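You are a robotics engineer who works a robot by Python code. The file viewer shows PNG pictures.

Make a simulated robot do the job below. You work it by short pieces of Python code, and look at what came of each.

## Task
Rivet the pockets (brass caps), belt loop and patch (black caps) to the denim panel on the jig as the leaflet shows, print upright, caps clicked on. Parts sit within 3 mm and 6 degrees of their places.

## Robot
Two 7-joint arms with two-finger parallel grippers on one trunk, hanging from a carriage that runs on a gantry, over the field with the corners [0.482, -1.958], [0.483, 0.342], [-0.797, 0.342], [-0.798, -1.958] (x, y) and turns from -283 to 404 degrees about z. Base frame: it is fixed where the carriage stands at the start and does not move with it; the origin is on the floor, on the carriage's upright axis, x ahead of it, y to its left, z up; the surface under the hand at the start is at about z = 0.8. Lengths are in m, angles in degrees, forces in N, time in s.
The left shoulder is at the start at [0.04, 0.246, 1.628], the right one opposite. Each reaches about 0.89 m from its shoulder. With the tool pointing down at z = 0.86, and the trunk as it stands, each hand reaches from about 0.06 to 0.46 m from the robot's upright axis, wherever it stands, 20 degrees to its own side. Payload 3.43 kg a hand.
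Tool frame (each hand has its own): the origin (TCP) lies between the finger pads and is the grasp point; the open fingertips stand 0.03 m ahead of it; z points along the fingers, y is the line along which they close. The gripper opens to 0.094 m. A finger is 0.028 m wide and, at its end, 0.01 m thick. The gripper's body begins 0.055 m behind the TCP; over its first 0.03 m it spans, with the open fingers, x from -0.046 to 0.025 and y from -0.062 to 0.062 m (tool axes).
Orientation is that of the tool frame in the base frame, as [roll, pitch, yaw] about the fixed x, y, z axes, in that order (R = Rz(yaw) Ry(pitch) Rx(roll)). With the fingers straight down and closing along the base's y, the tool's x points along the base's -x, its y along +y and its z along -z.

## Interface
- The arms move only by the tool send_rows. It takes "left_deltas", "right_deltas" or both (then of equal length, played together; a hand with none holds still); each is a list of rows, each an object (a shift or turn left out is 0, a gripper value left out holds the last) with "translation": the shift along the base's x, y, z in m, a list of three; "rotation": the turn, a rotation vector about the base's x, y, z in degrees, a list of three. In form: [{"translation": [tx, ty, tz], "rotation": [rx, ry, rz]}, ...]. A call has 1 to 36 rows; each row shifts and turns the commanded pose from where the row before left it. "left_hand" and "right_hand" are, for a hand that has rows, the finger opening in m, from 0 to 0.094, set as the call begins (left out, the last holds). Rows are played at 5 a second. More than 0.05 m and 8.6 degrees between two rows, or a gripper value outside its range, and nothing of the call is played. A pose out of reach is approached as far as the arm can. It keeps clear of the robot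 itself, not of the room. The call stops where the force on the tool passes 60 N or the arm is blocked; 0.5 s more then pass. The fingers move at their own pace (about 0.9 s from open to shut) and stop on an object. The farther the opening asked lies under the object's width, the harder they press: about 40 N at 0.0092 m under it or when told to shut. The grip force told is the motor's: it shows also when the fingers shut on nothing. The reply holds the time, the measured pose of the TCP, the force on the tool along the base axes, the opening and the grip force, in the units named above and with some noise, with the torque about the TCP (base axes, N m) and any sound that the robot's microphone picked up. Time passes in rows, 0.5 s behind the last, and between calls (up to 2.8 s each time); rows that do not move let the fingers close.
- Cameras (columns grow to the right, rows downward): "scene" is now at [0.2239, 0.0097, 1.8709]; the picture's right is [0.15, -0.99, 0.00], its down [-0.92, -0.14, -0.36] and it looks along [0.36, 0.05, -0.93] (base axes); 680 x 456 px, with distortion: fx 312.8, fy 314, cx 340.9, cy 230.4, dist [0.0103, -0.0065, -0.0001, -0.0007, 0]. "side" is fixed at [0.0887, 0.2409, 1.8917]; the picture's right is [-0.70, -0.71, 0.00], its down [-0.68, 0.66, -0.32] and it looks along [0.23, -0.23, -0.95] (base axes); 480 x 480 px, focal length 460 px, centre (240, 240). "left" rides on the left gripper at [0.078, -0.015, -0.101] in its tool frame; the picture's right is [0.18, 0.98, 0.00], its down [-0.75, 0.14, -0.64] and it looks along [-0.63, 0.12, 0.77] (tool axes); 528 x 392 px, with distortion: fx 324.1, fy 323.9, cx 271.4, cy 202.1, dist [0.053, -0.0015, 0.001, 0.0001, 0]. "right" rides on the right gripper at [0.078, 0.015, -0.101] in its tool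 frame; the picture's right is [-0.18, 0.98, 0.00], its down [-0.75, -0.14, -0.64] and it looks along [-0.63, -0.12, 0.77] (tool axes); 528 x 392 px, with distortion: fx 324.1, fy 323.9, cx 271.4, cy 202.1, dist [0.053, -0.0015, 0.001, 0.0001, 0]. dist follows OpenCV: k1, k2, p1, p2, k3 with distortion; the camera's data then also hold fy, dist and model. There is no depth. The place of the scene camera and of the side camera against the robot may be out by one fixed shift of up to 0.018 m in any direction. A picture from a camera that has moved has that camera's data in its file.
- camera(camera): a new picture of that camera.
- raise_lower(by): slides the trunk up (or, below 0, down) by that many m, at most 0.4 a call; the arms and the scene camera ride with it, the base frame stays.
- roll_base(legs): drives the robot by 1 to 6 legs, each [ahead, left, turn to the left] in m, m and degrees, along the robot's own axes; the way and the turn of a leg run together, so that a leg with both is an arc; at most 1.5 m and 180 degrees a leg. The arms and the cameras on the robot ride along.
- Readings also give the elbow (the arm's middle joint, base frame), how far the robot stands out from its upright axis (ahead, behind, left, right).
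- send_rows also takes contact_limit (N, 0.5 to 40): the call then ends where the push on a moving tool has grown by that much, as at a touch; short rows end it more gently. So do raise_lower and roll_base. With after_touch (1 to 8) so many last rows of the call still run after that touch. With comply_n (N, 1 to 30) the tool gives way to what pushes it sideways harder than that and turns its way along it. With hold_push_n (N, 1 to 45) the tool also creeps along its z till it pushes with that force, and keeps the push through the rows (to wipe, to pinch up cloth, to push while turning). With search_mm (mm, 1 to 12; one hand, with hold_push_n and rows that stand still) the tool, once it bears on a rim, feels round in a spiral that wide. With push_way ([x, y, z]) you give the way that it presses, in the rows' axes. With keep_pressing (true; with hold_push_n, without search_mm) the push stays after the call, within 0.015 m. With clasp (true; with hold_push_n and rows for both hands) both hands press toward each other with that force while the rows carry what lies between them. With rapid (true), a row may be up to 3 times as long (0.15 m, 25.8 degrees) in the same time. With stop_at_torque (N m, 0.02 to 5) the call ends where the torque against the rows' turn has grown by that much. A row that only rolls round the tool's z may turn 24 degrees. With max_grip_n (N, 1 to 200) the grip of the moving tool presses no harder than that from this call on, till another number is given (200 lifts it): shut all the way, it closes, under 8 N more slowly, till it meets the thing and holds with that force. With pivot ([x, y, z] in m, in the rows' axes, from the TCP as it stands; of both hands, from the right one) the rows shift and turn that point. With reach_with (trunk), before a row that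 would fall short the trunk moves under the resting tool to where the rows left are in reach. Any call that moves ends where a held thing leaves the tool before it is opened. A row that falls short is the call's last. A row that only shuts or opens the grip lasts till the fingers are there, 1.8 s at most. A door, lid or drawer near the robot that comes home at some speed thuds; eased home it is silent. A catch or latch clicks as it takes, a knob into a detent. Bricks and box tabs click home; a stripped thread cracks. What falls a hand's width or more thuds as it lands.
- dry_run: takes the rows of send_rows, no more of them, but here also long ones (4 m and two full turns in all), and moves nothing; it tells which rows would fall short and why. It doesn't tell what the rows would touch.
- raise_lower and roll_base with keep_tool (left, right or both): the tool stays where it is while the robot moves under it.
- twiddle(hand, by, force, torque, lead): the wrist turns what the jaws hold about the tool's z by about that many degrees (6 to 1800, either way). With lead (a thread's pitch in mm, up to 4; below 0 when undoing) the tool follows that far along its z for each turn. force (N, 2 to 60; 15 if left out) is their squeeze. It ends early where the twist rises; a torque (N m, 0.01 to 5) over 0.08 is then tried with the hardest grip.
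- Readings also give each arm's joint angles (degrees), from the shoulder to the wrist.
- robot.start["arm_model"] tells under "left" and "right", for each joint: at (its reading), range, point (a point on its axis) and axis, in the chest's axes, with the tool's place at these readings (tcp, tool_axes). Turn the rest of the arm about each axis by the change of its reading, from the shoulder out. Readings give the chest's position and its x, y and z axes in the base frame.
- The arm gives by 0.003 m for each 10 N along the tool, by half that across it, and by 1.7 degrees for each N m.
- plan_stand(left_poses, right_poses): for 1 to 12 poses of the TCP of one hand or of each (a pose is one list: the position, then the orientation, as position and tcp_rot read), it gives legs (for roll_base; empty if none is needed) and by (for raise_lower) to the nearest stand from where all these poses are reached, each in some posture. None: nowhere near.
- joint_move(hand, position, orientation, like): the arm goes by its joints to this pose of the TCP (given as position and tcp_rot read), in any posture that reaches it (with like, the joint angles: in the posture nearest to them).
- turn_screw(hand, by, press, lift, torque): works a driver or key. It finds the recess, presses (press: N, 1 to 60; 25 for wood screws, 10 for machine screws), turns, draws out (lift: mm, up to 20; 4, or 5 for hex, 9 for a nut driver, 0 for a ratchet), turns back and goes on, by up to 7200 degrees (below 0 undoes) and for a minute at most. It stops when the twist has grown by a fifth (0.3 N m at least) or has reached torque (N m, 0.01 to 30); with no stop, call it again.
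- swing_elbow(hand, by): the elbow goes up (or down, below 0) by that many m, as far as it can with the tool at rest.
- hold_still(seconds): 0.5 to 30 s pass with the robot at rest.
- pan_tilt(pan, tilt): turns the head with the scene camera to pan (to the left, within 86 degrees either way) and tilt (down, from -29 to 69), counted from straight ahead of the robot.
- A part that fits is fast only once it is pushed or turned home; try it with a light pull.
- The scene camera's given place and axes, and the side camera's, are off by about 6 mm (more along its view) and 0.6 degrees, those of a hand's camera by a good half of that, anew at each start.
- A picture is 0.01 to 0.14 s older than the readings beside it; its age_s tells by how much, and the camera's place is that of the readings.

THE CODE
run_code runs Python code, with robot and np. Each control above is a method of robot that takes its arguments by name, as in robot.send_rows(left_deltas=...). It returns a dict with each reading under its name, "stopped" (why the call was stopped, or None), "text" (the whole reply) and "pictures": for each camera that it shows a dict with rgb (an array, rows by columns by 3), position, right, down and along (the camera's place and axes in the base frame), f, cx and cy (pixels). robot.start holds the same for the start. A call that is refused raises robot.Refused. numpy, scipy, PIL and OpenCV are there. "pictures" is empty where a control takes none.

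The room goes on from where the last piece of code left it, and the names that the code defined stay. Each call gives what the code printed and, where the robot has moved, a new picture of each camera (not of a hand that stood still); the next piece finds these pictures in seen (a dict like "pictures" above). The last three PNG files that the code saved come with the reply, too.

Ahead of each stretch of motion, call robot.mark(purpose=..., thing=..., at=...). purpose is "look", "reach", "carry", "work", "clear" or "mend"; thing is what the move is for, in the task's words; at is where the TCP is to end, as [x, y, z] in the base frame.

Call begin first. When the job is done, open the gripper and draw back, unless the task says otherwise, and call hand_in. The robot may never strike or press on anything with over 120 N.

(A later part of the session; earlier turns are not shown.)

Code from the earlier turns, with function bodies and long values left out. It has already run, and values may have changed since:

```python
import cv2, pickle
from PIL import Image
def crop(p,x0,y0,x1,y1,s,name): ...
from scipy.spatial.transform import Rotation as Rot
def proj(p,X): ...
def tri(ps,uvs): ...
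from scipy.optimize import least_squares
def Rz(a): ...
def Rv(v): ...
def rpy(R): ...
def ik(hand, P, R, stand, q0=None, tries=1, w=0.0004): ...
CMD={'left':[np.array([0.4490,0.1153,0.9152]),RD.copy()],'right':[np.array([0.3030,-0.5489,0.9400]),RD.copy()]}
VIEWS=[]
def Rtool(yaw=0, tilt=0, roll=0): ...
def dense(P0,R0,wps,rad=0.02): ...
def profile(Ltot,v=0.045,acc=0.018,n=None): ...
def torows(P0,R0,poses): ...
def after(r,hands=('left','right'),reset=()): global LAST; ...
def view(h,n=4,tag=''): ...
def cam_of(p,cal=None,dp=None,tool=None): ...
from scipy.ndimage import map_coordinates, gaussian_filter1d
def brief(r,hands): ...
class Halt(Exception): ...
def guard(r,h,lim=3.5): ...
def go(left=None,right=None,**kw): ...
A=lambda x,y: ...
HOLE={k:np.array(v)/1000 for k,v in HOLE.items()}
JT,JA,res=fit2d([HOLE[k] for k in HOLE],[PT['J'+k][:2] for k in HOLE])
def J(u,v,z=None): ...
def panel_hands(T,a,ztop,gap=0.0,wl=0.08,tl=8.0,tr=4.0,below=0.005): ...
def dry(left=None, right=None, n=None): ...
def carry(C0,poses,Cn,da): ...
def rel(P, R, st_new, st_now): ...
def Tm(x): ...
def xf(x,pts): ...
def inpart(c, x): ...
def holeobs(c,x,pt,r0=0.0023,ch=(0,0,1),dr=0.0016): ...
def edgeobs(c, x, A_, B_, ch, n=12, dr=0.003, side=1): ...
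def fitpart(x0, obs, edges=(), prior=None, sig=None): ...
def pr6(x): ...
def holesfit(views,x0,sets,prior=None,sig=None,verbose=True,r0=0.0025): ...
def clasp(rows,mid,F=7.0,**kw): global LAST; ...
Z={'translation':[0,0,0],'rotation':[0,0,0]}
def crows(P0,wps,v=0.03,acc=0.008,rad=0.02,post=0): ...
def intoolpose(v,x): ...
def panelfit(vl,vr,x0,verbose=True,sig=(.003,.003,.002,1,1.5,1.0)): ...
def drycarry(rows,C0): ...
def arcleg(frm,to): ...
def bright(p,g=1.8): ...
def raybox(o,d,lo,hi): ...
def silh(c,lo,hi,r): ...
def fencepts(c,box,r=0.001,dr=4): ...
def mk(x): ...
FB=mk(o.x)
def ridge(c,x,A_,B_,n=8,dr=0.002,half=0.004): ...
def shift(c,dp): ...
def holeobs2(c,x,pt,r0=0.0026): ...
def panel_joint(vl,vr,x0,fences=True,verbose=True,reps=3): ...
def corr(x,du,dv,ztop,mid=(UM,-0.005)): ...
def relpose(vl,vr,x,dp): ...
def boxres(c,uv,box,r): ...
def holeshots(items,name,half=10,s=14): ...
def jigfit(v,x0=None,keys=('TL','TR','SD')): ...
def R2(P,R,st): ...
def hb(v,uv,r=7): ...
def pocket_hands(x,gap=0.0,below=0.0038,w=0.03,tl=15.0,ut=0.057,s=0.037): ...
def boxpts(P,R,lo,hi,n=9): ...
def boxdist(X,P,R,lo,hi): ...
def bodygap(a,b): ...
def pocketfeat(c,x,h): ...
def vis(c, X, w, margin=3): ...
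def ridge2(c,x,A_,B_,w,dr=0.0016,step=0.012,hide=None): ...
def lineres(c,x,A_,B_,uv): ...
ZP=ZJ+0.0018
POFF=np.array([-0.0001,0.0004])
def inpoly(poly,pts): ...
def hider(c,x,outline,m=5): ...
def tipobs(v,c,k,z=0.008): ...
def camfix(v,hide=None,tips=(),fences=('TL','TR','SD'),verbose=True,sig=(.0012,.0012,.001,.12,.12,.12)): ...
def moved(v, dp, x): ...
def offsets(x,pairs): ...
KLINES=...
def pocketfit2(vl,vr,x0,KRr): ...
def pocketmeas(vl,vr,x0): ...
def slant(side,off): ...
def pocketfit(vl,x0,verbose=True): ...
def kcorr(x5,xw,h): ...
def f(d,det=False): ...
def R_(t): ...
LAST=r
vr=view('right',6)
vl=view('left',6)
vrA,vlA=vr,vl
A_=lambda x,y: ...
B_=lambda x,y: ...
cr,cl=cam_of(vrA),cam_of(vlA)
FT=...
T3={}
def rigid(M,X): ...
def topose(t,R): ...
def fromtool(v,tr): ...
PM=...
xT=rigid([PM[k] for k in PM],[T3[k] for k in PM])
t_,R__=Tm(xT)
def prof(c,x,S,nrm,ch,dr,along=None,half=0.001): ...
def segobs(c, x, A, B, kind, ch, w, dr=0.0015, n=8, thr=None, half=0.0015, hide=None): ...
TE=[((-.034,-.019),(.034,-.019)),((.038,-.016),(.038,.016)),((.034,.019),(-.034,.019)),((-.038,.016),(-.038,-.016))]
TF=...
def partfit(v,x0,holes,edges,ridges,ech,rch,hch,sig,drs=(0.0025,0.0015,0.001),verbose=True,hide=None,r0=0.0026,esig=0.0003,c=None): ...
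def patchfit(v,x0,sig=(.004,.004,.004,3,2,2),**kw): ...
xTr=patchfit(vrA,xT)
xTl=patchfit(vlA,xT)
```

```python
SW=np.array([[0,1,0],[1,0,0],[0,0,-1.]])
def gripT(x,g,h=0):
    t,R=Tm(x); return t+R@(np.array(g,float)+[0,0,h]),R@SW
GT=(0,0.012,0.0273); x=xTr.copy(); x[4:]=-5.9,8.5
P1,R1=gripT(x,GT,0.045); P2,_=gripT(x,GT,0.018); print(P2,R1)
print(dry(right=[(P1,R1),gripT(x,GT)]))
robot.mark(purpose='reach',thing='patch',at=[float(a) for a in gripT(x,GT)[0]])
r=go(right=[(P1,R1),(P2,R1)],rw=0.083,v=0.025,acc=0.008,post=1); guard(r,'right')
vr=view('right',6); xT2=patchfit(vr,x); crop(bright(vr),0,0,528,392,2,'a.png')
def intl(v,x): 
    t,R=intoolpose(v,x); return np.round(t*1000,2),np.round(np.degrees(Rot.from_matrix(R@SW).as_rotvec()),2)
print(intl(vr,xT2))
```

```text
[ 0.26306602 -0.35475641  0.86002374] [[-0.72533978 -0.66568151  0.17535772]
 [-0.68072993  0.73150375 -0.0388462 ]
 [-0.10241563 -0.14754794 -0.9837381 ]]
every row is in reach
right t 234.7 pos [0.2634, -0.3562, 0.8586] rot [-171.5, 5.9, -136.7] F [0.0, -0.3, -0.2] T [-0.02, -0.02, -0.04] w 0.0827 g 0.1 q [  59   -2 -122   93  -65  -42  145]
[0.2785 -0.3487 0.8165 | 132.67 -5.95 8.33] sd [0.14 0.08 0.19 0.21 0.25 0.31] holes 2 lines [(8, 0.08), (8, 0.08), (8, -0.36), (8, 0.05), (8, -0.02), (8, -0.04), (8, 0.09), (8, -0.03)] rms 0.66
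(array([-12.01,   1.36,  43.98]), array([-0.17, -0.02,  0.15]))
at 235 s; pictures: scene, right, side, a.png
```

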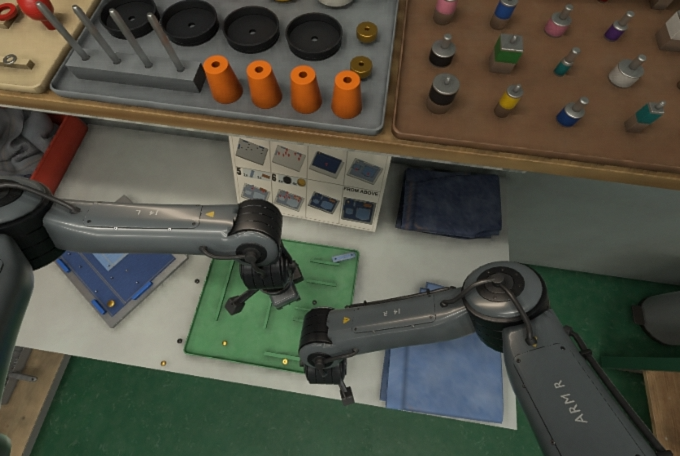

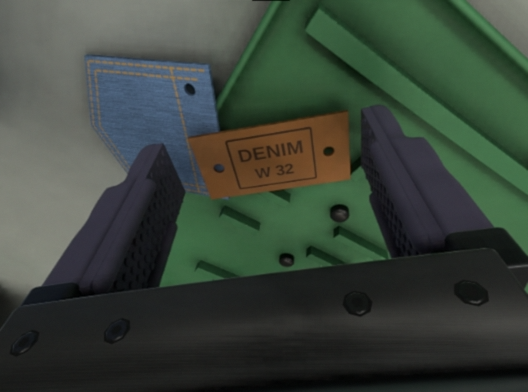

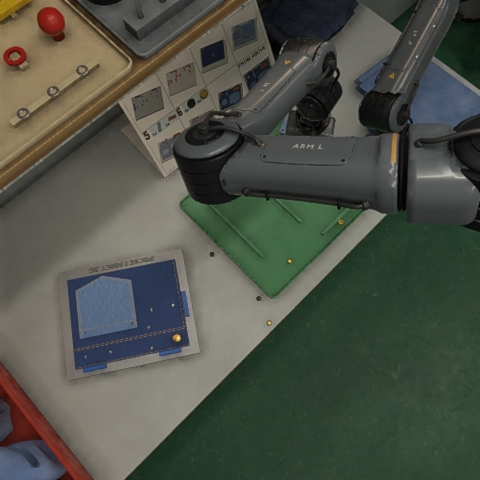

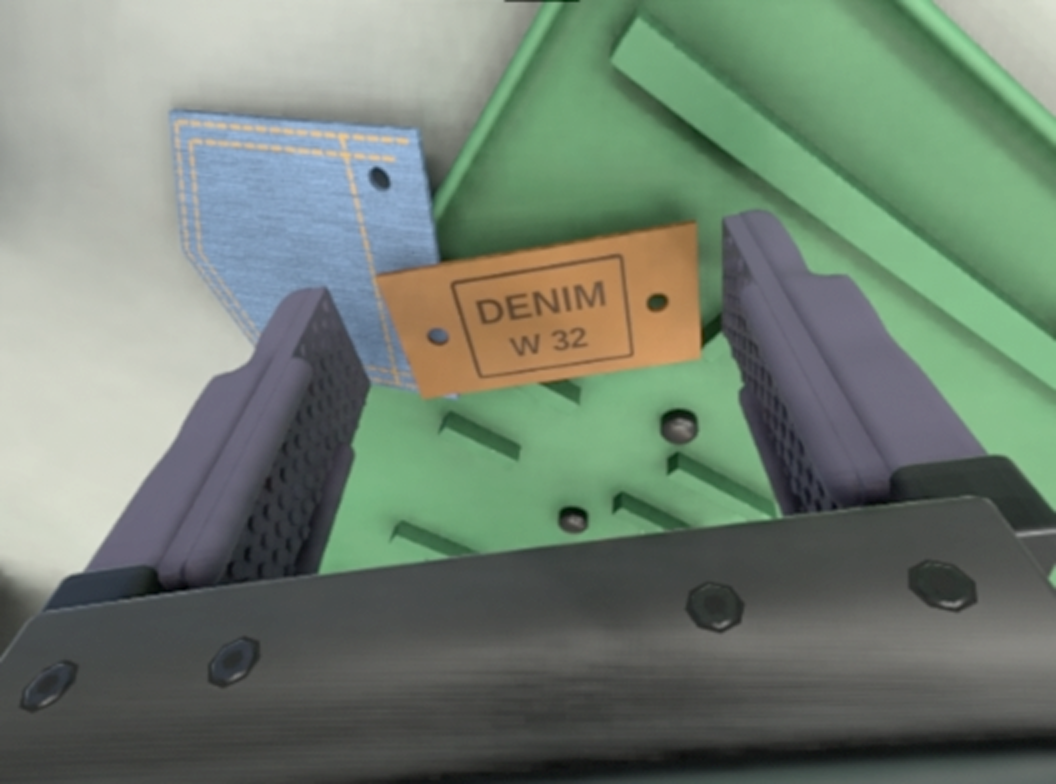

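```python
Rc=CMD['right'][1]; P0=CMD['right'][0].copy()
d1=Rc@np.array([0.0003,0.00136,0.008]); d2=Rc@np.array([0.0003,0.00136,0.0166])
r=go(right=[(P0+d1,Rc),(P0+d2,Rc)],v=0.004,acc=0.0015,rad=0.003,post=2,contact_limit=2.0)
vr=view('right',6); xT3=patchfit(vr,xT2); print(intl(vr,xT3)); crop(bright(vr),130,60,430,260,4,'a.png'); print(r.get('right_mean force'))
```

```text
right t 236.7 pos [0.2641, -0.356, 0.8429] rot [-171.5, 5.9, -136.7] F [0.4, 0.0, -0.3] T [0.01, 0.0, 0.0] w 0.0827 g 0.0 q [  58   -2 -123   90  -62  -42  142]
[0.2780 -0.3489 0.8171 | 132.64 -5.92 8.13] sd [0.14 0.08 0.16 0.21 0.22 0.28] holes 2 lines [(8, 0.1), (8, 0.07), (8, -0.45), (8, 0.11), (8, -0.03), (8, -0.04), (8, 0.11), (8, -0.04)] rms 0.65
(array([-12.61,  -0.72,  27.67]), array([-0.27,  0.07,  0.14]))
[-0.23, -0.05, 0.01]
at 237 s; pictures: scene, right, side, a.png
```

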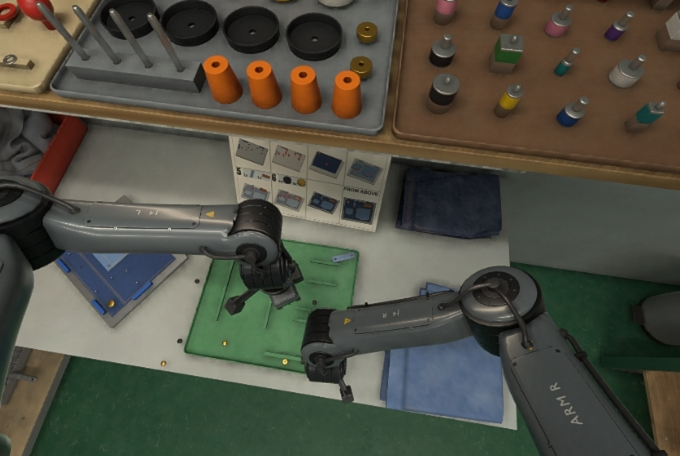

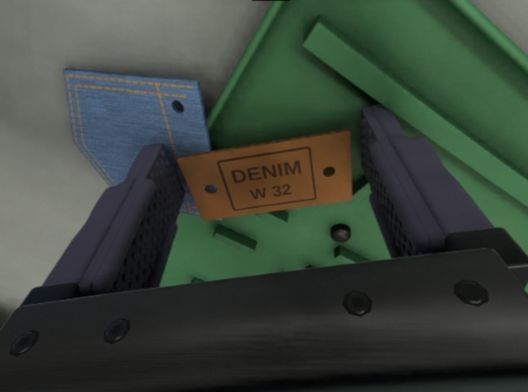

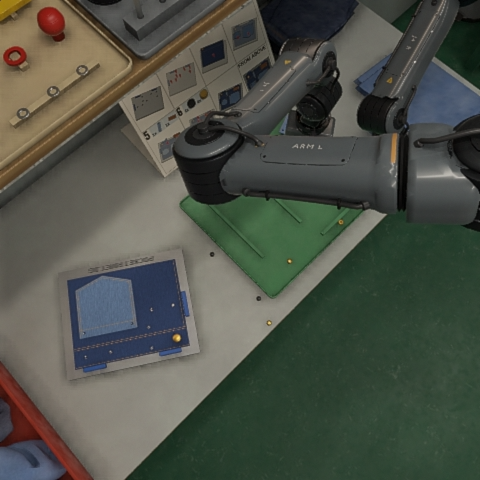

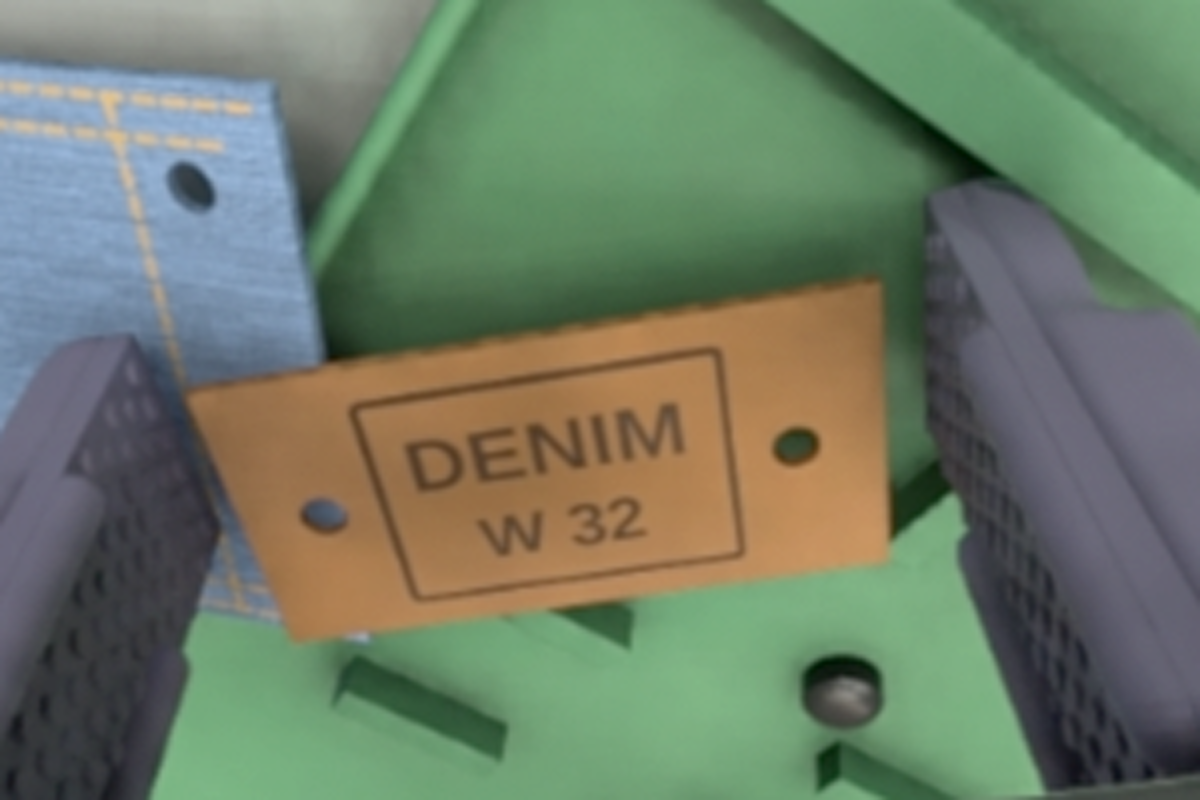

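```python
r=robot.send_rows(right_deltas=[Z]*3,right_hand=0.064,max_grip_n=12); after(r); brief(r,['right'])
vr=view('right',4); xT4=patchfit(vr,xT3); print(intl(vr,xT4))
if r['right_grasp_force']<6: raise Halt('no grip')
robot.mark(purpose='carry',thing='patch',at=[0.27,-0.52,0.93])
Rc=CMD['right'][1]; P0=CMD['right'][0].copy()
r=go(right=[(P0+[0,0,0.02],Rc)],v=0.008,acc=0.002,post=1)
vr=view('right',6); TRt=intoolpose(vr,patchfit(vr,fromtool(vr,intoolpose(VIEWS[-2],xT4)))); print(intl(vr,fromtool(vr,TRt))); crop(bright(vr),0,0,528,392,2,'a.png')
```

```text
right t 238.3 pos [0.2641, -0.356, 0.8428] rot [-171.5, 5.9, -136.7] F [-0.5, -0.5, -0.2] T [0.0, -0.04, 0.0] w 0.0753 g 11.2 q [  58   -2 -123   90  -62  -42  142]
[0.2773 -0.3485 0.8173 | 132.66 -5.90 7.88] sd [0.16 0.09 0.19 0.22 0.23 0.29] holes 2 lines [(8, 0.11), (2, 0.05), (8, -0.45), (3, 0.14), (8, -0.03), (8, -0.02), (8, 0.11), (8, -0.02)] rms 0.69
(array([-12.37,   0.05,  27.25]), array([-0.52,  0.08,  0.13]))
right t 240.1 pos [0.2638, -0.3544, 0.8634] rot [-171.6, 5.9, -136.7] F [0.3, -0.4, -0.6] T [-0.03, 0.0, 0.0] w 0.0753 g 10.9 q [  59   -2 -121   93  -66  -42  145]
[0.2779 -0.3464 0.8371 | 132.88 -5.86 7.40] sd [0.17 0.09 0.2  0.23 0.24 0.31] holes 2 lines [(8, 0.15), (2, 0.22), (8, -0.64), (3, 0.55), (8, -0.05), (8, -0.03), (8, 0.13), (8, -0.05)] rms 1.02
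(array([-1.237e+01,  2.000e-02,  2.729e+01]), array([-0.98,  0.07, -0.05]))
at 240 s; pictures: scene, right, side, a.png
```

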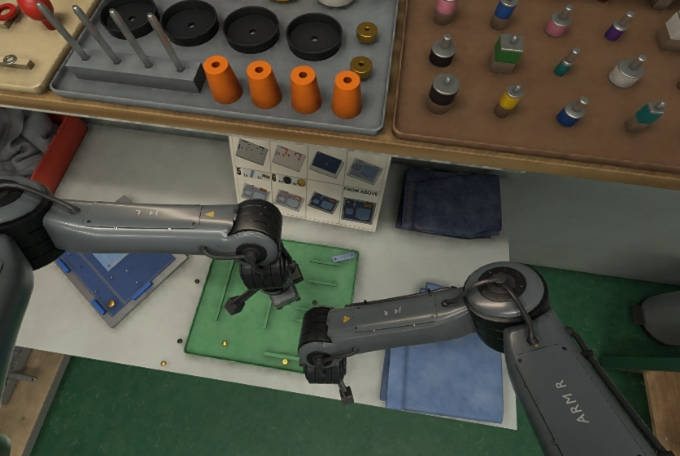

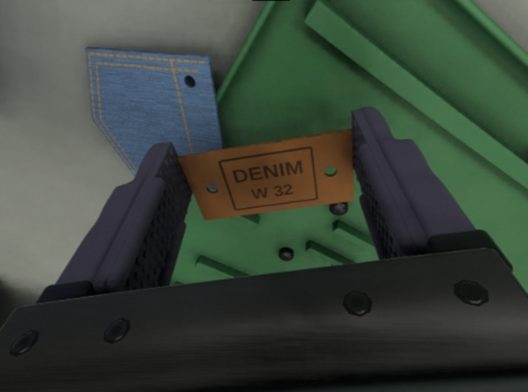

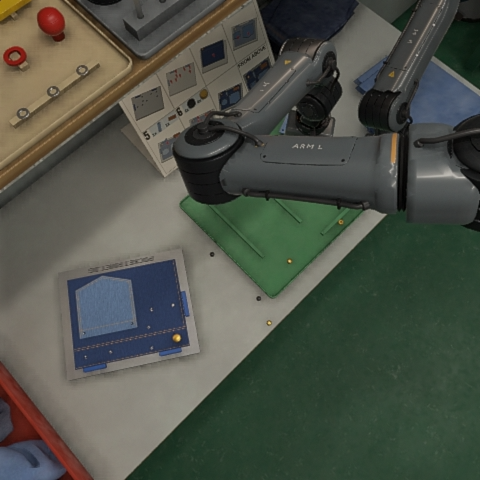

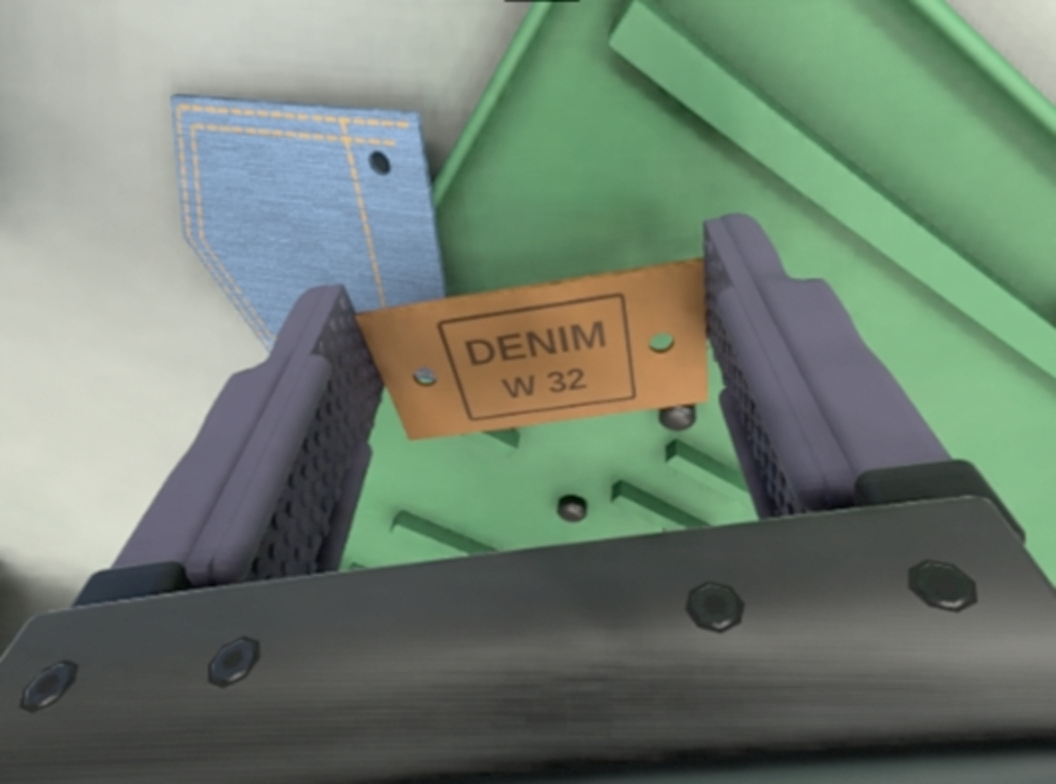

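```python
ks=[k for k in T3 if k.startswith('q_')]; X=np.array([T3[k] for k in ks]); n=np.linalg.svd(X-X.mean(0))[2][2]; n*=np.sign(n[2]); u=T3['q_tl']-T3['q_tr']; u-=n*(u@n); u/=np.linalg.norm(u)
xQ=topose(T3['q_h2'],np.c_[u,np.cross(n,u),n]); print(pr6(xQ)); t_,R__=Tm(xQ)
for k in ks: print(k,np.round(R__.T@(T3[k]-t_)*1000,1))
print(KLINES)
def rect(c,x,x0,x1,y0,y1,res=0.0001,grid=0.01):
    q=inpart(c,x); X,Y=np.meshgrid(np.arange(x0,x1,res),np.arange(y1,y0,-res)); uv=proj(q,np.c_[X.ravel(),Y.ravel(),0*X.ravel()]).astype(np.float32)
    im=cv2.remap(bright(c)['rgb'],uv[:,0].reshape(X.shape),uv[:,1].reshape(X.shape),cv2.INTER_CUBIC)
    for a in np.arange(np.ceil(x0/grid)*grid,x1,grid):
        cv2.putText(im,'%d'%round(a*1000),(int((a-x0)/res)-8,12),0,0.4,(255,0,0),1)
        for b in np.arange(np.ceil(y0/grid)*grid,y1,grid): cv2.drawMarker(im,(int(round((a-x0)/res)),int(round((y1-b)/res))),(255,0,0),cv2.MARKER_CROSS,5,1); cv2.putText(im,'%d'%round(b*1000),(0,int((y1-b)/res)+4),0,0.4,(255,0,0),1)
    return im
Image.fromarray(np.hstack([rect(cam_of(v),xQ,-0.025,0.075,-0.075,0.022,0.00015) for v in (vrA,vr)])).save('a.png')
```

```text
[0.2712 -0.3975 0.8116 | 35.35 8.48 -7.60]
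q_h2 [0. 0. 0.]
q_tr [-10.6  11.1   0.3]
q_tl [61.6 11.1 -1.2]
q_br [-11.2 -50.5  -0.8]
q_tip [ 24.1 -62.8   1. ]
q_s1 [-4.7 -7.2  0.3]
q_s2 [55.2 -7.2  0.1]
q_i1 [ -4.6 -48.   -1.6]
q_i2 [ 24.4 -57.6  -0.2]
q_i3 [ 54.5 -47.9  -0.1]
[((0.01, -0.00715), (0.105, -0.00715), 0.0025), ((0.1147, -0.015), (0.1147, -0.09), 0.0015), ((0.1187, -0.03), (0.1187, -0.09), 0.0015)]
at 240 s; pictures: a.png
```

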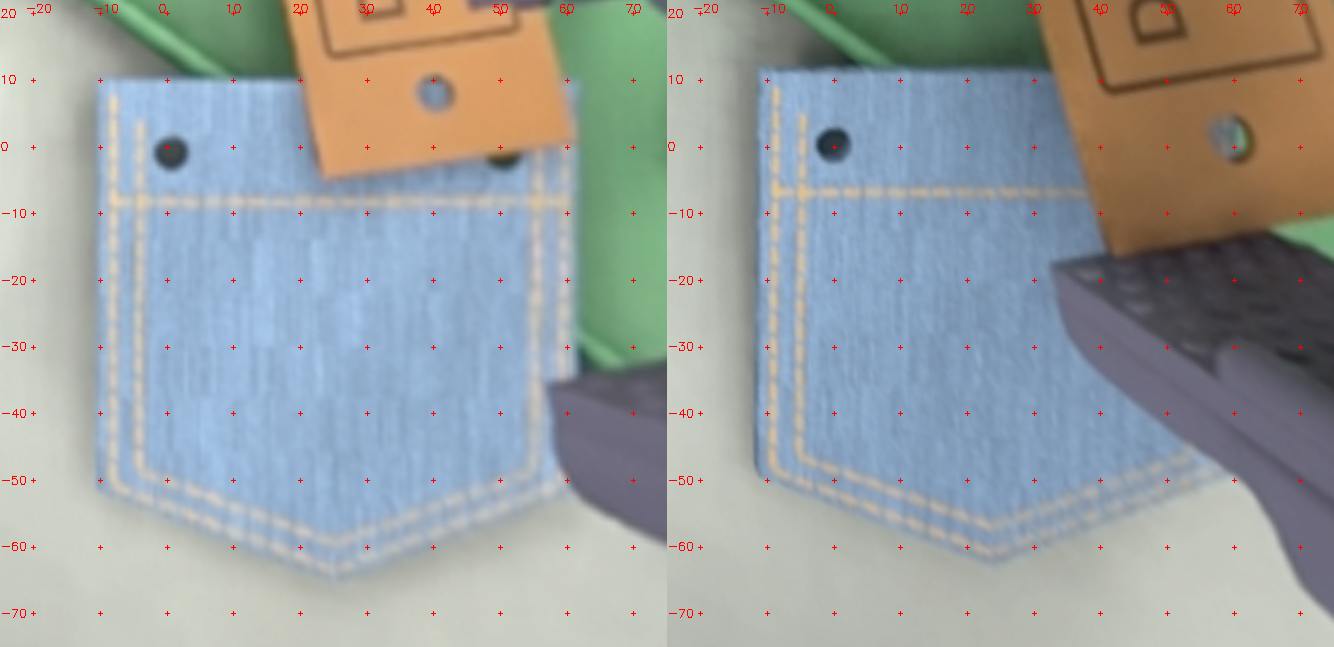

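```python
QO=np.array([(-.011,.011),(.061,.011),(.061,-.0505),(.025,-.064),(-.011,-.0505)])
QR=[((0.003,-0.00715),(0.047,-0.00715)),((-.0047,-.012),(-.0047,-.043)),((-.0087,-.012),(-.0087,-.043)),((.0547,-.012),(.0547,-.043)),((.0587,-.012),(.0587,-.043))]
QS=[((0.0,-.0492),(.020,-.0565)),((0.030,-.0565),(.050,-.0492))]
QE=[((.056,.011),(-.006,.011))]
def coinfit(v,x0,sig=(.004,.004,.004,3,2,2),edges=(),**kw): return partfit(v,x0,[np.array([0,0.]),np.array([.05,0])],edges,QR+QS,(0,0,1),(1,0.6,-0.8),(0,0,1),sig,drs=(0.0018,0.0015,0.001),**kw)
xq=coinfit(vrA,xQ,hide=hider(cam_of(vrA),xTr,np.array([PM[k] for k in ('cDt','cMt','cMb','cDb')]),1))
xq=coinfit(vlA,xQ,hide=hider(cam_of(vlA),xTl,np.array([PM[k] for k in ('cDt','cMt','cMb','cDb')]),1))
xq=coinfit(VIEWS[44],xQ,hide=hider(cam_of(VIEWS[44]),xTl,np.array([PM[k] for k in ('cDt','cMt','cMb','cDb')]),3))
GQ=(0.025,-0.007,0.0268)
P1,R1=gripT(xQ,GQ,0.06); P2,_=gripT(xQ,GQ,0.02); print(P2,R1)
PR,RR=CMD['right']; wr=[(PR+[0,-0.01,0.04],RR),(np.array([0.29,-0.61,0.95]),Rtool(-32.6))]
print(dry(left=[(CMD['left'][0]+[0,-0.02,0],CMD['left'][1]),(P1,R1),gripT(xQ,GQ)],right=wr+[wr[-1]]))
S=np.r_[LAST['robot x, y, heading'],LAST['chest position'][2]]
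print(ik('left',*gripT(xQ,GQ),S,LAST['left_joint angles']))
for y in (-0.29,-0.33,-0.372):
  for cz in (1.43,1.35,1.28): print(y,cz,ik('left',[0.50,-0.344,0.836],Rtool(-67),(0.0223,y,0,cz),LAST['left_joint angles']))
```

```text
[0.2720 -0.3981 0.8128 | 35.29 8.83 -7.20] sd [0.17 0.14 0.94 0.15 0.6  0.58] holes 1 lines [(8, -0.0), (8, -0.05), (8, 0.05), (4, -0.05), (3, 0.04), (8, -0.0)] rms 0.41
[0.2702 -0.3970 0.8120 | 36.63 8.73 -7.21] sd [0.46 2.31 2.88 1.78 1.94 1.42] holes 1 lines [(2, 0.0)] rms 0.18
[0.2657 -0.3970 0.8157 | 35.65 1.27 -4.79] sd [0.96 0.45 1.3  0.28 0.41 0.67] holes 1 lines [(1, 0.06), (8, -0.03), (8, 0.0), (4, -0.0)] rms 3.40
[ 0.29454038 -0.39813018  0.85975107] [[-0.5802076   0.81416178  0.02235478]
 [ 0.80107382  0.56549312  0.19620977]
 [ 0.14710502  0.13175023 -0.98030709]]
every row is in reach
(array([  53.32257092,   -5.34872399, -112.28461219,   73.97941075,
        -74.92751027,  -32.80038201,  121.68043336]), np.float64(1.6199038256239483e-06), np.float64(9.072489730722907))
-0.29 1.43 (array([ 45.11976073, -12.49966496, -59.8018035 ,  27.08112185,
       -53.8785942 , -48.45656184,  33.16743167]), np.float64(1.4064812139929437e-05), np.float64(10.500335039462941))
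-0.29 1.35 (array([  66.10361179,   -7.51786993, -101.12627537,   49.19428686,
        -68.54961097,  -12.85740905,   79.60473439]), np.float64(1.3928742503128718e-06), np.float64(15.450389033800576))
-0.29 1.28 (array([  78.77553299,   -4.90380727, -108.59078066,   64.08276455,
        -69.38534163,   -2.54894051,   93.35960867]), np.float64(8.165755568068901e-06), np.float64(14.614658366759556))
-0.33 1.43 (array([ 50.28057216,  -5.5436037 , -79.0115578 ,  35.56190034,
       -61.90915791, -32.57489696,  51.77319795]), np.float64(6.682933779740218e-06), np.float64(17.456396295917344))
-0.33 1.35 (array([  68.18838412,   -0.28633546, -103.97824518,   58.79251912,
        -66.99783347,  -11.67554453,   82.40395841]), np.float64(1.1894175683679295e-06), np.float64(17.002166534633048))
-0.33 1.28 (array([  78.6578977 ,    2.28314732, -107.17897146,   71.19590373,
        -69.76596752,   -5.16841092,   92.71138395]), np.float64(1.1740035678357862e-05), np.float64(14.234032477744378))
-0.372 1.43 (array([ 49.28675264,   2.44762281, -78.22014136,  45.04381321,
       -63.6659164 , -33.4458905 ,  53.18499152]), np.float64(3.5493267689065317e-06), np.float64(20.334083597522046))
-0.372 1.35 (array([  68.92608333,    6.78195058, -104.33441426,   65.96630747,
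        -66.21424238,  -12.42150326,   82.22985932]), np.float64(5.5884749035352605e-06), np.float64(17.785757617680034))
-0.372 1.28 (array([  80.65077337,    8.67884591, -109.71881723,   77.93501487,
        -67.48657193,   -4.72951042,   92.93068962]), np.float64(9.095878121157604e-06), np.float64(16.513428070030074))
at 240 s; pictures: scene, side
```

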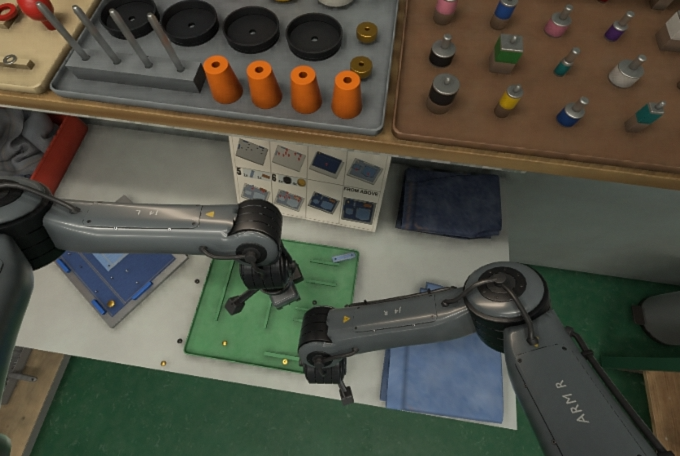

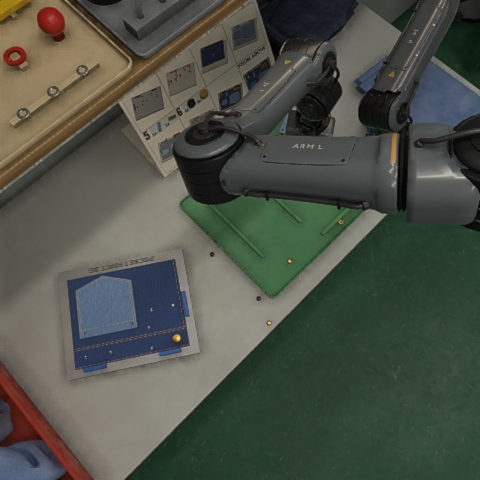

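```python
def go2(left,right,dl=0,dr=0,lw=None,rw=None,vl_=0.04,vr_=0.04,acc=0.014,rad=0.02,post=1,**kw):
    rows={}; ends={}
    for h,w,d,v in (('left',left,dl,vl_),('right',right,dr,vr_)):
        at,L=dense(CMD[h][0],CMD[h][1],w,rad); poses=[at(f*L) for f in profile(L,v,acc)]; rows[h]=[Z]*d+torows(CMD[h][0],CMD[h][1],poses); ends[h]=poses[-1]
    n=max(len(x) for x in rows.values())+post; args={h+'_deltas':x+[Z]*(n-len(x)) for h,x in rows.items()}
    d=robot.dry_run(**args)['text']
    if 'every row is in reach' not in d or 'fall short' in d: raise Halt(d)
    if lw is not None: args['left_hand']=lw
    if rw is not None: args['right_hand']=rw
    r=robot.send_rows(**args,**kw)
    for h in ends: CMD[h]=[ends[h][0].copy(),ends[h][1].copy()]
    after(r,reset=tuple(ends) if r['stopped'] else ()); brief(r,ends); return r
wr=[(PR+[0,-0.01,0.04],RR),(np.array([0.30,-0.64,0.95]),Rtool(-32.6))]
robot.mark(purpose='reach',thing='coin pocket',at=[float(a) for a in gripT(xQ,GQ)[0]])
r=go2([(P1,R1),(P2,R1)],wr,dl=5,lw=0.081,vl_=0.03); guard(r,'left'); guard(r,'right')
vl=view('left',6); xQ2=coinfit(vl,xQ); print(intl(vl,xQ2)); crop(bright(vl),0,0,528,392,2,'a.png')
Image.fromarray(rect(cam_of(vl),xQ2,-0.025,0.075,-0.075,0.022,0.00012)).save('b.png')
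```

```text
left t 243.5 pos [0.2956, -0.3982, 0.8585] rot [172.5, -8.4, 125.6] F [0.3, -0.5, -0.1] T [0.0, 0.01, -0.02] w 0.0813 g 0.1 q [  63  -10 -123   79  -70  -22  130]
right t 243.5 pos [0.2998, -0.642, 0.9494] rot [179.9, 0.2, 147.5] F [0.2, -0.1, -0.8] T [0.01, 0.03, -0.01] w 0.0753 g 11.2 q [ 26  58 -60 120 -80 -40 172]
[0.2707 -0.3970 0.8119 | 35.20 9.63 -7.08] sd [0.07 0.09 0.25 0.11 0.14 0.23] holes 2 lines [(8, -0.01), (8, -0.01), (8, 0.02), (8, 0.02), (8, -0.01), (8, -0.02), (4, 0.03)] rms 0.30
(array([  8.23, -25.45,  45.25]), array([ 0.39,  1.16, -0.01]))
at 244 s; pictures: scene, right, left, side, a.png, b.png
```

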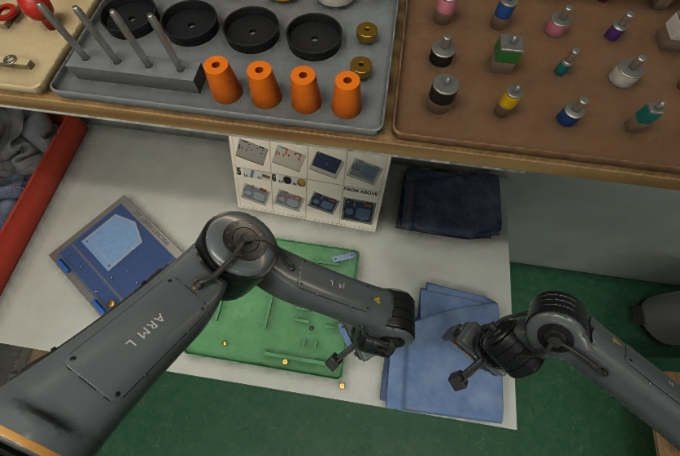

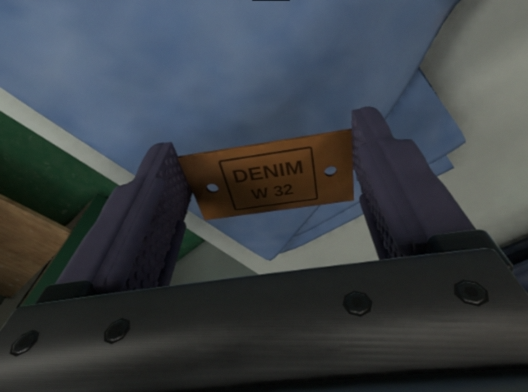

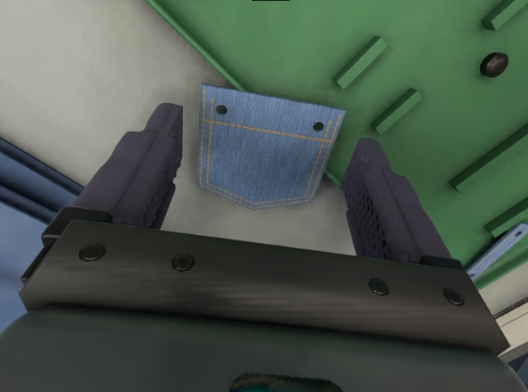

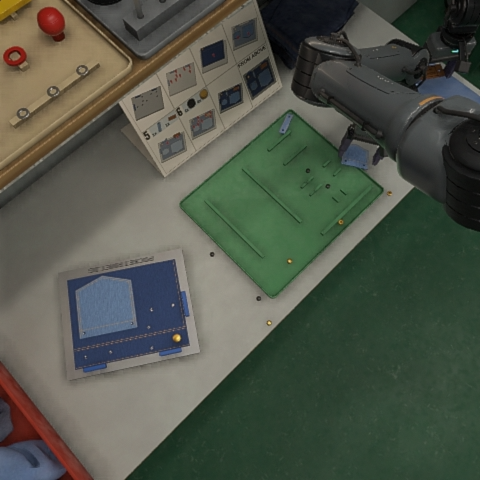

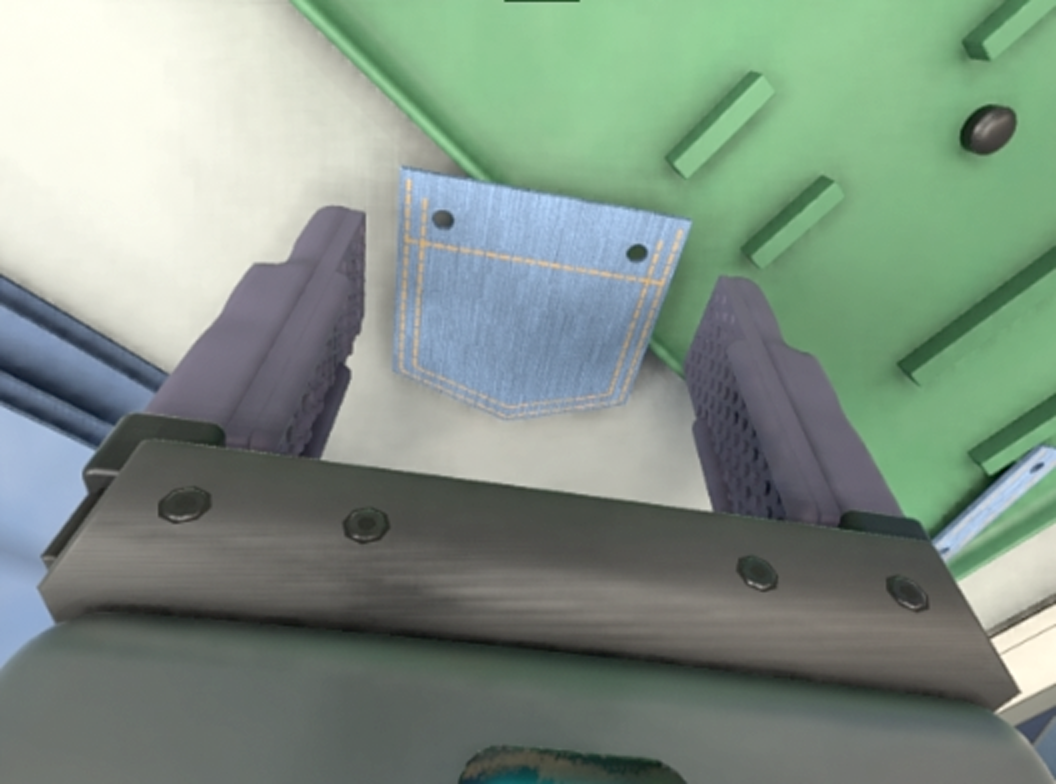

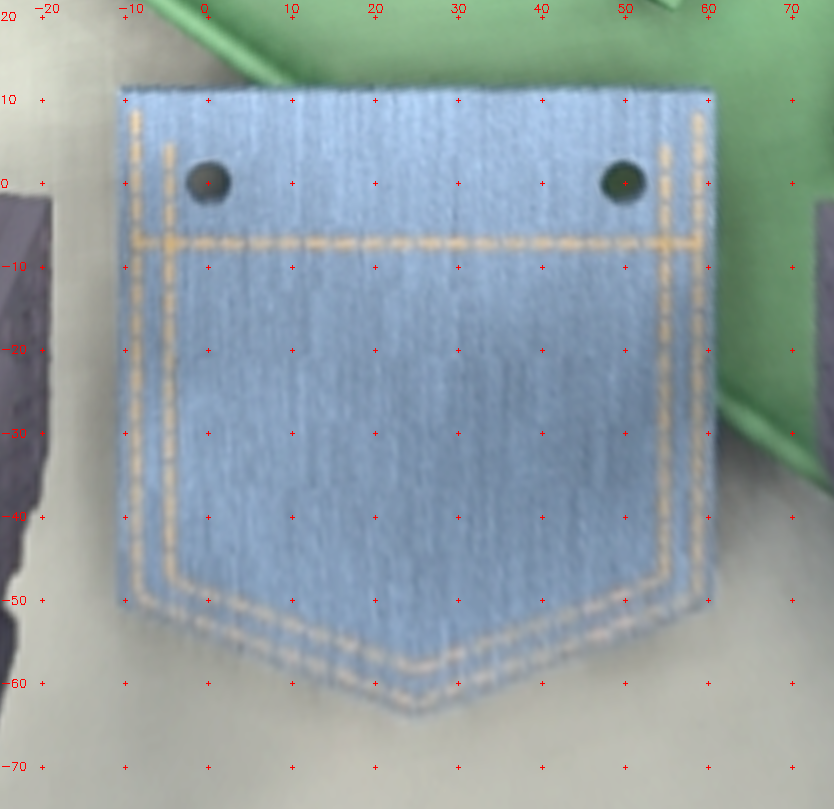

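```python
def relgoal(h,v,P,R):
    # goal (P,R) given in the frame of view v -> commanded pose
    c=cam_of(v); return CMD[h][0]+(P-c['P']),R@c['R'].T@CMD[h][1]
GQ=(0.025,-0.007,0.0270)
Pg,Rg=relgoal('left',vl,*gripT(xQ2,GQ)); Pm,_=relgoal('left',vl,*gripT(xQ2,GQ,0.009))
r=go(left=[(Pm,Rg),(Pg,Rg)],v=0.004,acc=0.0015,rad=0.003,post=2,contact_limit=2.0)
vl=view('left',6); xQ3=coinfit(vl,xQ2); print(intl(vl,xQ3)); print(r.get('left_mean force'))
t_,e_=intl(vl,xQ3)
if r['stopped'] or abs(t_[1]+25)>1.5 or not 25.5<t_[2]<28.0: raise Halt('check')
r=robot.send_rows(left_deltas=[Z]*3,left_hand=0.060,max_grip_n=12); after(r); brief(r,['left'])
vl=view('left',4); xQ4=coinfit(vl,xQ3); print(intl(vl,xQ4)); crop(bright(vl),100,40,420,270,3,'a.png')
```

```text
left t 245.7 pos [0.2946, -0.3949, 0.8403] rot [172.4, -9.4, 126.1] F [0.4, 1.0, -0.9] T [-0.02, 0.02, -0.04] w 0.0813 g 0.0 q [  61  -10 -124   75  -69  -21  128]
[0.2706 -0.3975 0.8114 | 35.16 9.64 -7.10] sd [0.07 0.09 0.22 0.11 0.12 0.19] holes 2 lines [(8, 0.0), (8, -0.01), (8, 0.02), (8, 0.03), (8, -0.01), (8, -0.02), (6, 0.01)] rms 0.30
(array([  7.84, -24.89,  27.72]), array([0.33, 0.07, 0.46]))
[0.11, -0.02, -0.09]
left t 247.5 pos [0.2948, -0.3949, 0.8403] rot [172.8, -9.8, 126.2] F [0.7, 0.2, 0.9] T [0.01, 0.01, 0.03] w 0.0714 g 9.6 q [  61  -10 -124   75  -69  -21  128]
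[0.2709 -0.3970 0.8111 | 35.41 9.61 -7.23] sd [0.07 0.1  0.24 0.12 0.14 0.22] holes 2 lines [(8, 0.0), (8, -0.01), (8, 0.01), (8, 0.03), (6, -0.02), (8, -0.01), (4, 0.0)] rms 0.30
(array([  7.63, -24.98,  28.01]), array([-0.16, -0.2 ,  0.18]))
at 248 s; pictures: scene, left, side, a.png
```

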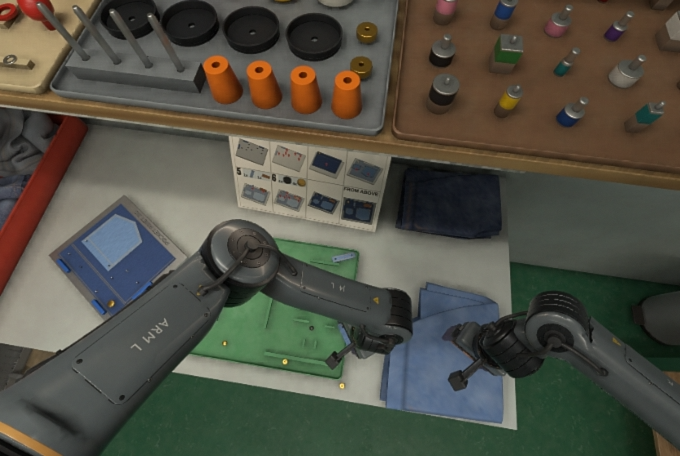

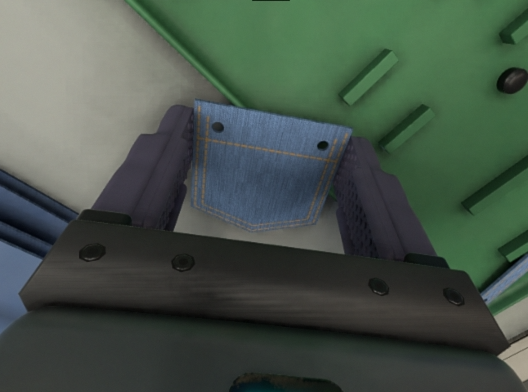

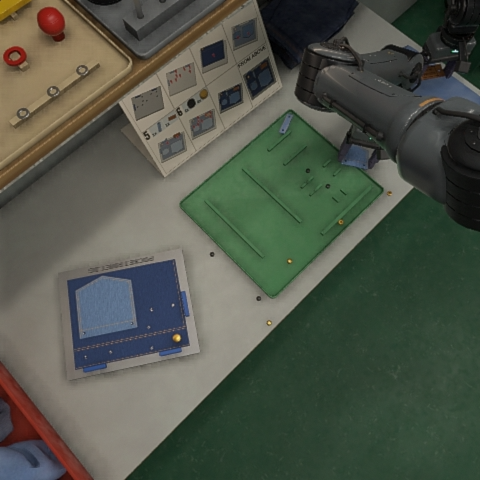

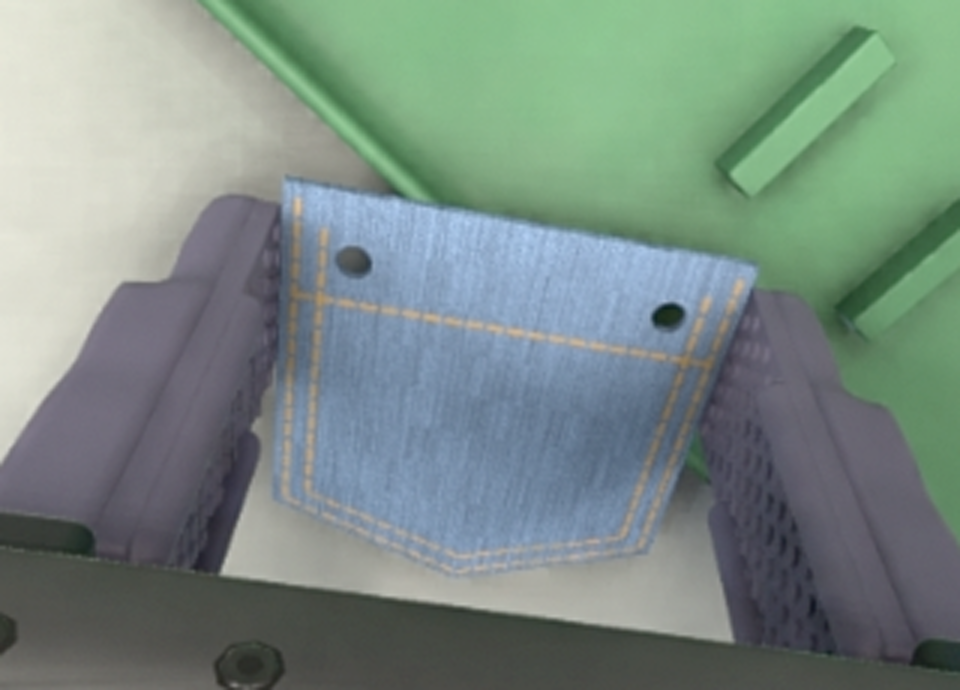

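```python
QL=intoolpose(vl,xQ4)
def toolfor(x,tr):
    t,R=Tm(x); Rt=R@tr[1].T; return t-Rt@tr[0],Rt
def seat(k,h,ang=0):  # part pose with its origin on post k, top face h above the panel
    return np.r_[J(*(HOLE[k]+POFF),ZP+h),JA+ang,0,0]
Pj,Rj=toolfor(seat('c1',0.022),QL); print(Pj,rpy(Rj))
print(ik('left',Pj,Rj,S,LAST['left_joint angles']))
robot.mark(purpose='carry',thing='coin pocket',at=[float(a) for a in toolfor(seat('c1',0.003),QL)[0]])
P0,R0=CMD['left']
r=go(left=[(P0+[0,0,0.022],R0)],v=0.008,acc=0.002); guard(r,'left')
vl=view('left',4); x=coinfit(vl,fromtool(vl,QL)); print(intl(vl,x)); t_,e_=intl(vl,x)
if t_[2]>28.7 or np.abs(e_).max()>2: raise Halt('slipped')
QL=intoolpose(vl,x); Pj,Rj=toolfor(seat('c1',0.022),QL); P0,R0=CMD['left']
r=go(left=[(P0+[0.005,0.02,0.04],R0),(Pj+[0,-0.03,0.04],Rj),(Pj,Rj)],v=0.04,acc=0.008,rad=0.03,post=1); guard(r,'left'); print(r['chest position'])
vl=view('left',6); x=coinfit(vl,fromtool(vl,QL)); print(intl(vl,x)); crop(bright(vl),0,0,528,392,2,'a.png')
```

```text
[0.36430337 0.21821494 0.86267955] [-179.83584785   -0.20411298  147.61162687]
(array([ 46.96617153,  70.66766238, -93.44445113,  69.77060285,
       -43.99227051,   1.49312841,  58.29094871]), np.float64(1.8377124243418375e-06), np.float64(40.00772948744443))
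left t 249.2 pos [0.2954, -0.3933, 0.8626] rot [172.8, -9.8, 126.2] F [0.3, -0.4, -0.2] T [0.01, 0.0, 0.0] w 0.0714 g 9.4 q [  63   -9 -122   79  -72  -21  131]
[0.2707 -0.3957 0.8332 | 35.31 9.68 -7.22] sd [0.07 0.1  0.24 0.12 0.13 0.21] holes 2 lines [(8, -0.0), (8, -0.01), (8, 0.01), (8, 0.03), (6, -0.02), (8, -0.01), (5, 0.01)] rms 0.28
(array([  7.68, -24.98,  27.95]), array([-0.15, -0.19,  0.19]))
left t 254.0 pos [0.3657, 0.2169, 0.8612] rot [-179.8, -0.4, 147.7] F [-0.5, -0.3, 0.6] T [0.02, 0.0, 0.0] w 0.0714 g 9.7 q [  65   68 -121   71  -36    7   67]
[0.0218, -0.3724, 1.4338]
[0.3455 0.2000 0.8335 | 57.57 0.25 0.06] sd [0.09 0.12 0.22 0.13 0.13 0.2 ] holes 2 lines [(8, 0.0), (8, -0.0), (8, 0.01), (8, 0.03), (6, -0.02), (8, -0.02), (6, 0.02)] rms 0.32
(array([  7.67, -24.98,  28.03]), array([-0.13, -0.17,  0.18]))
at 254 s; pictures: scene, left, side, a.png
```

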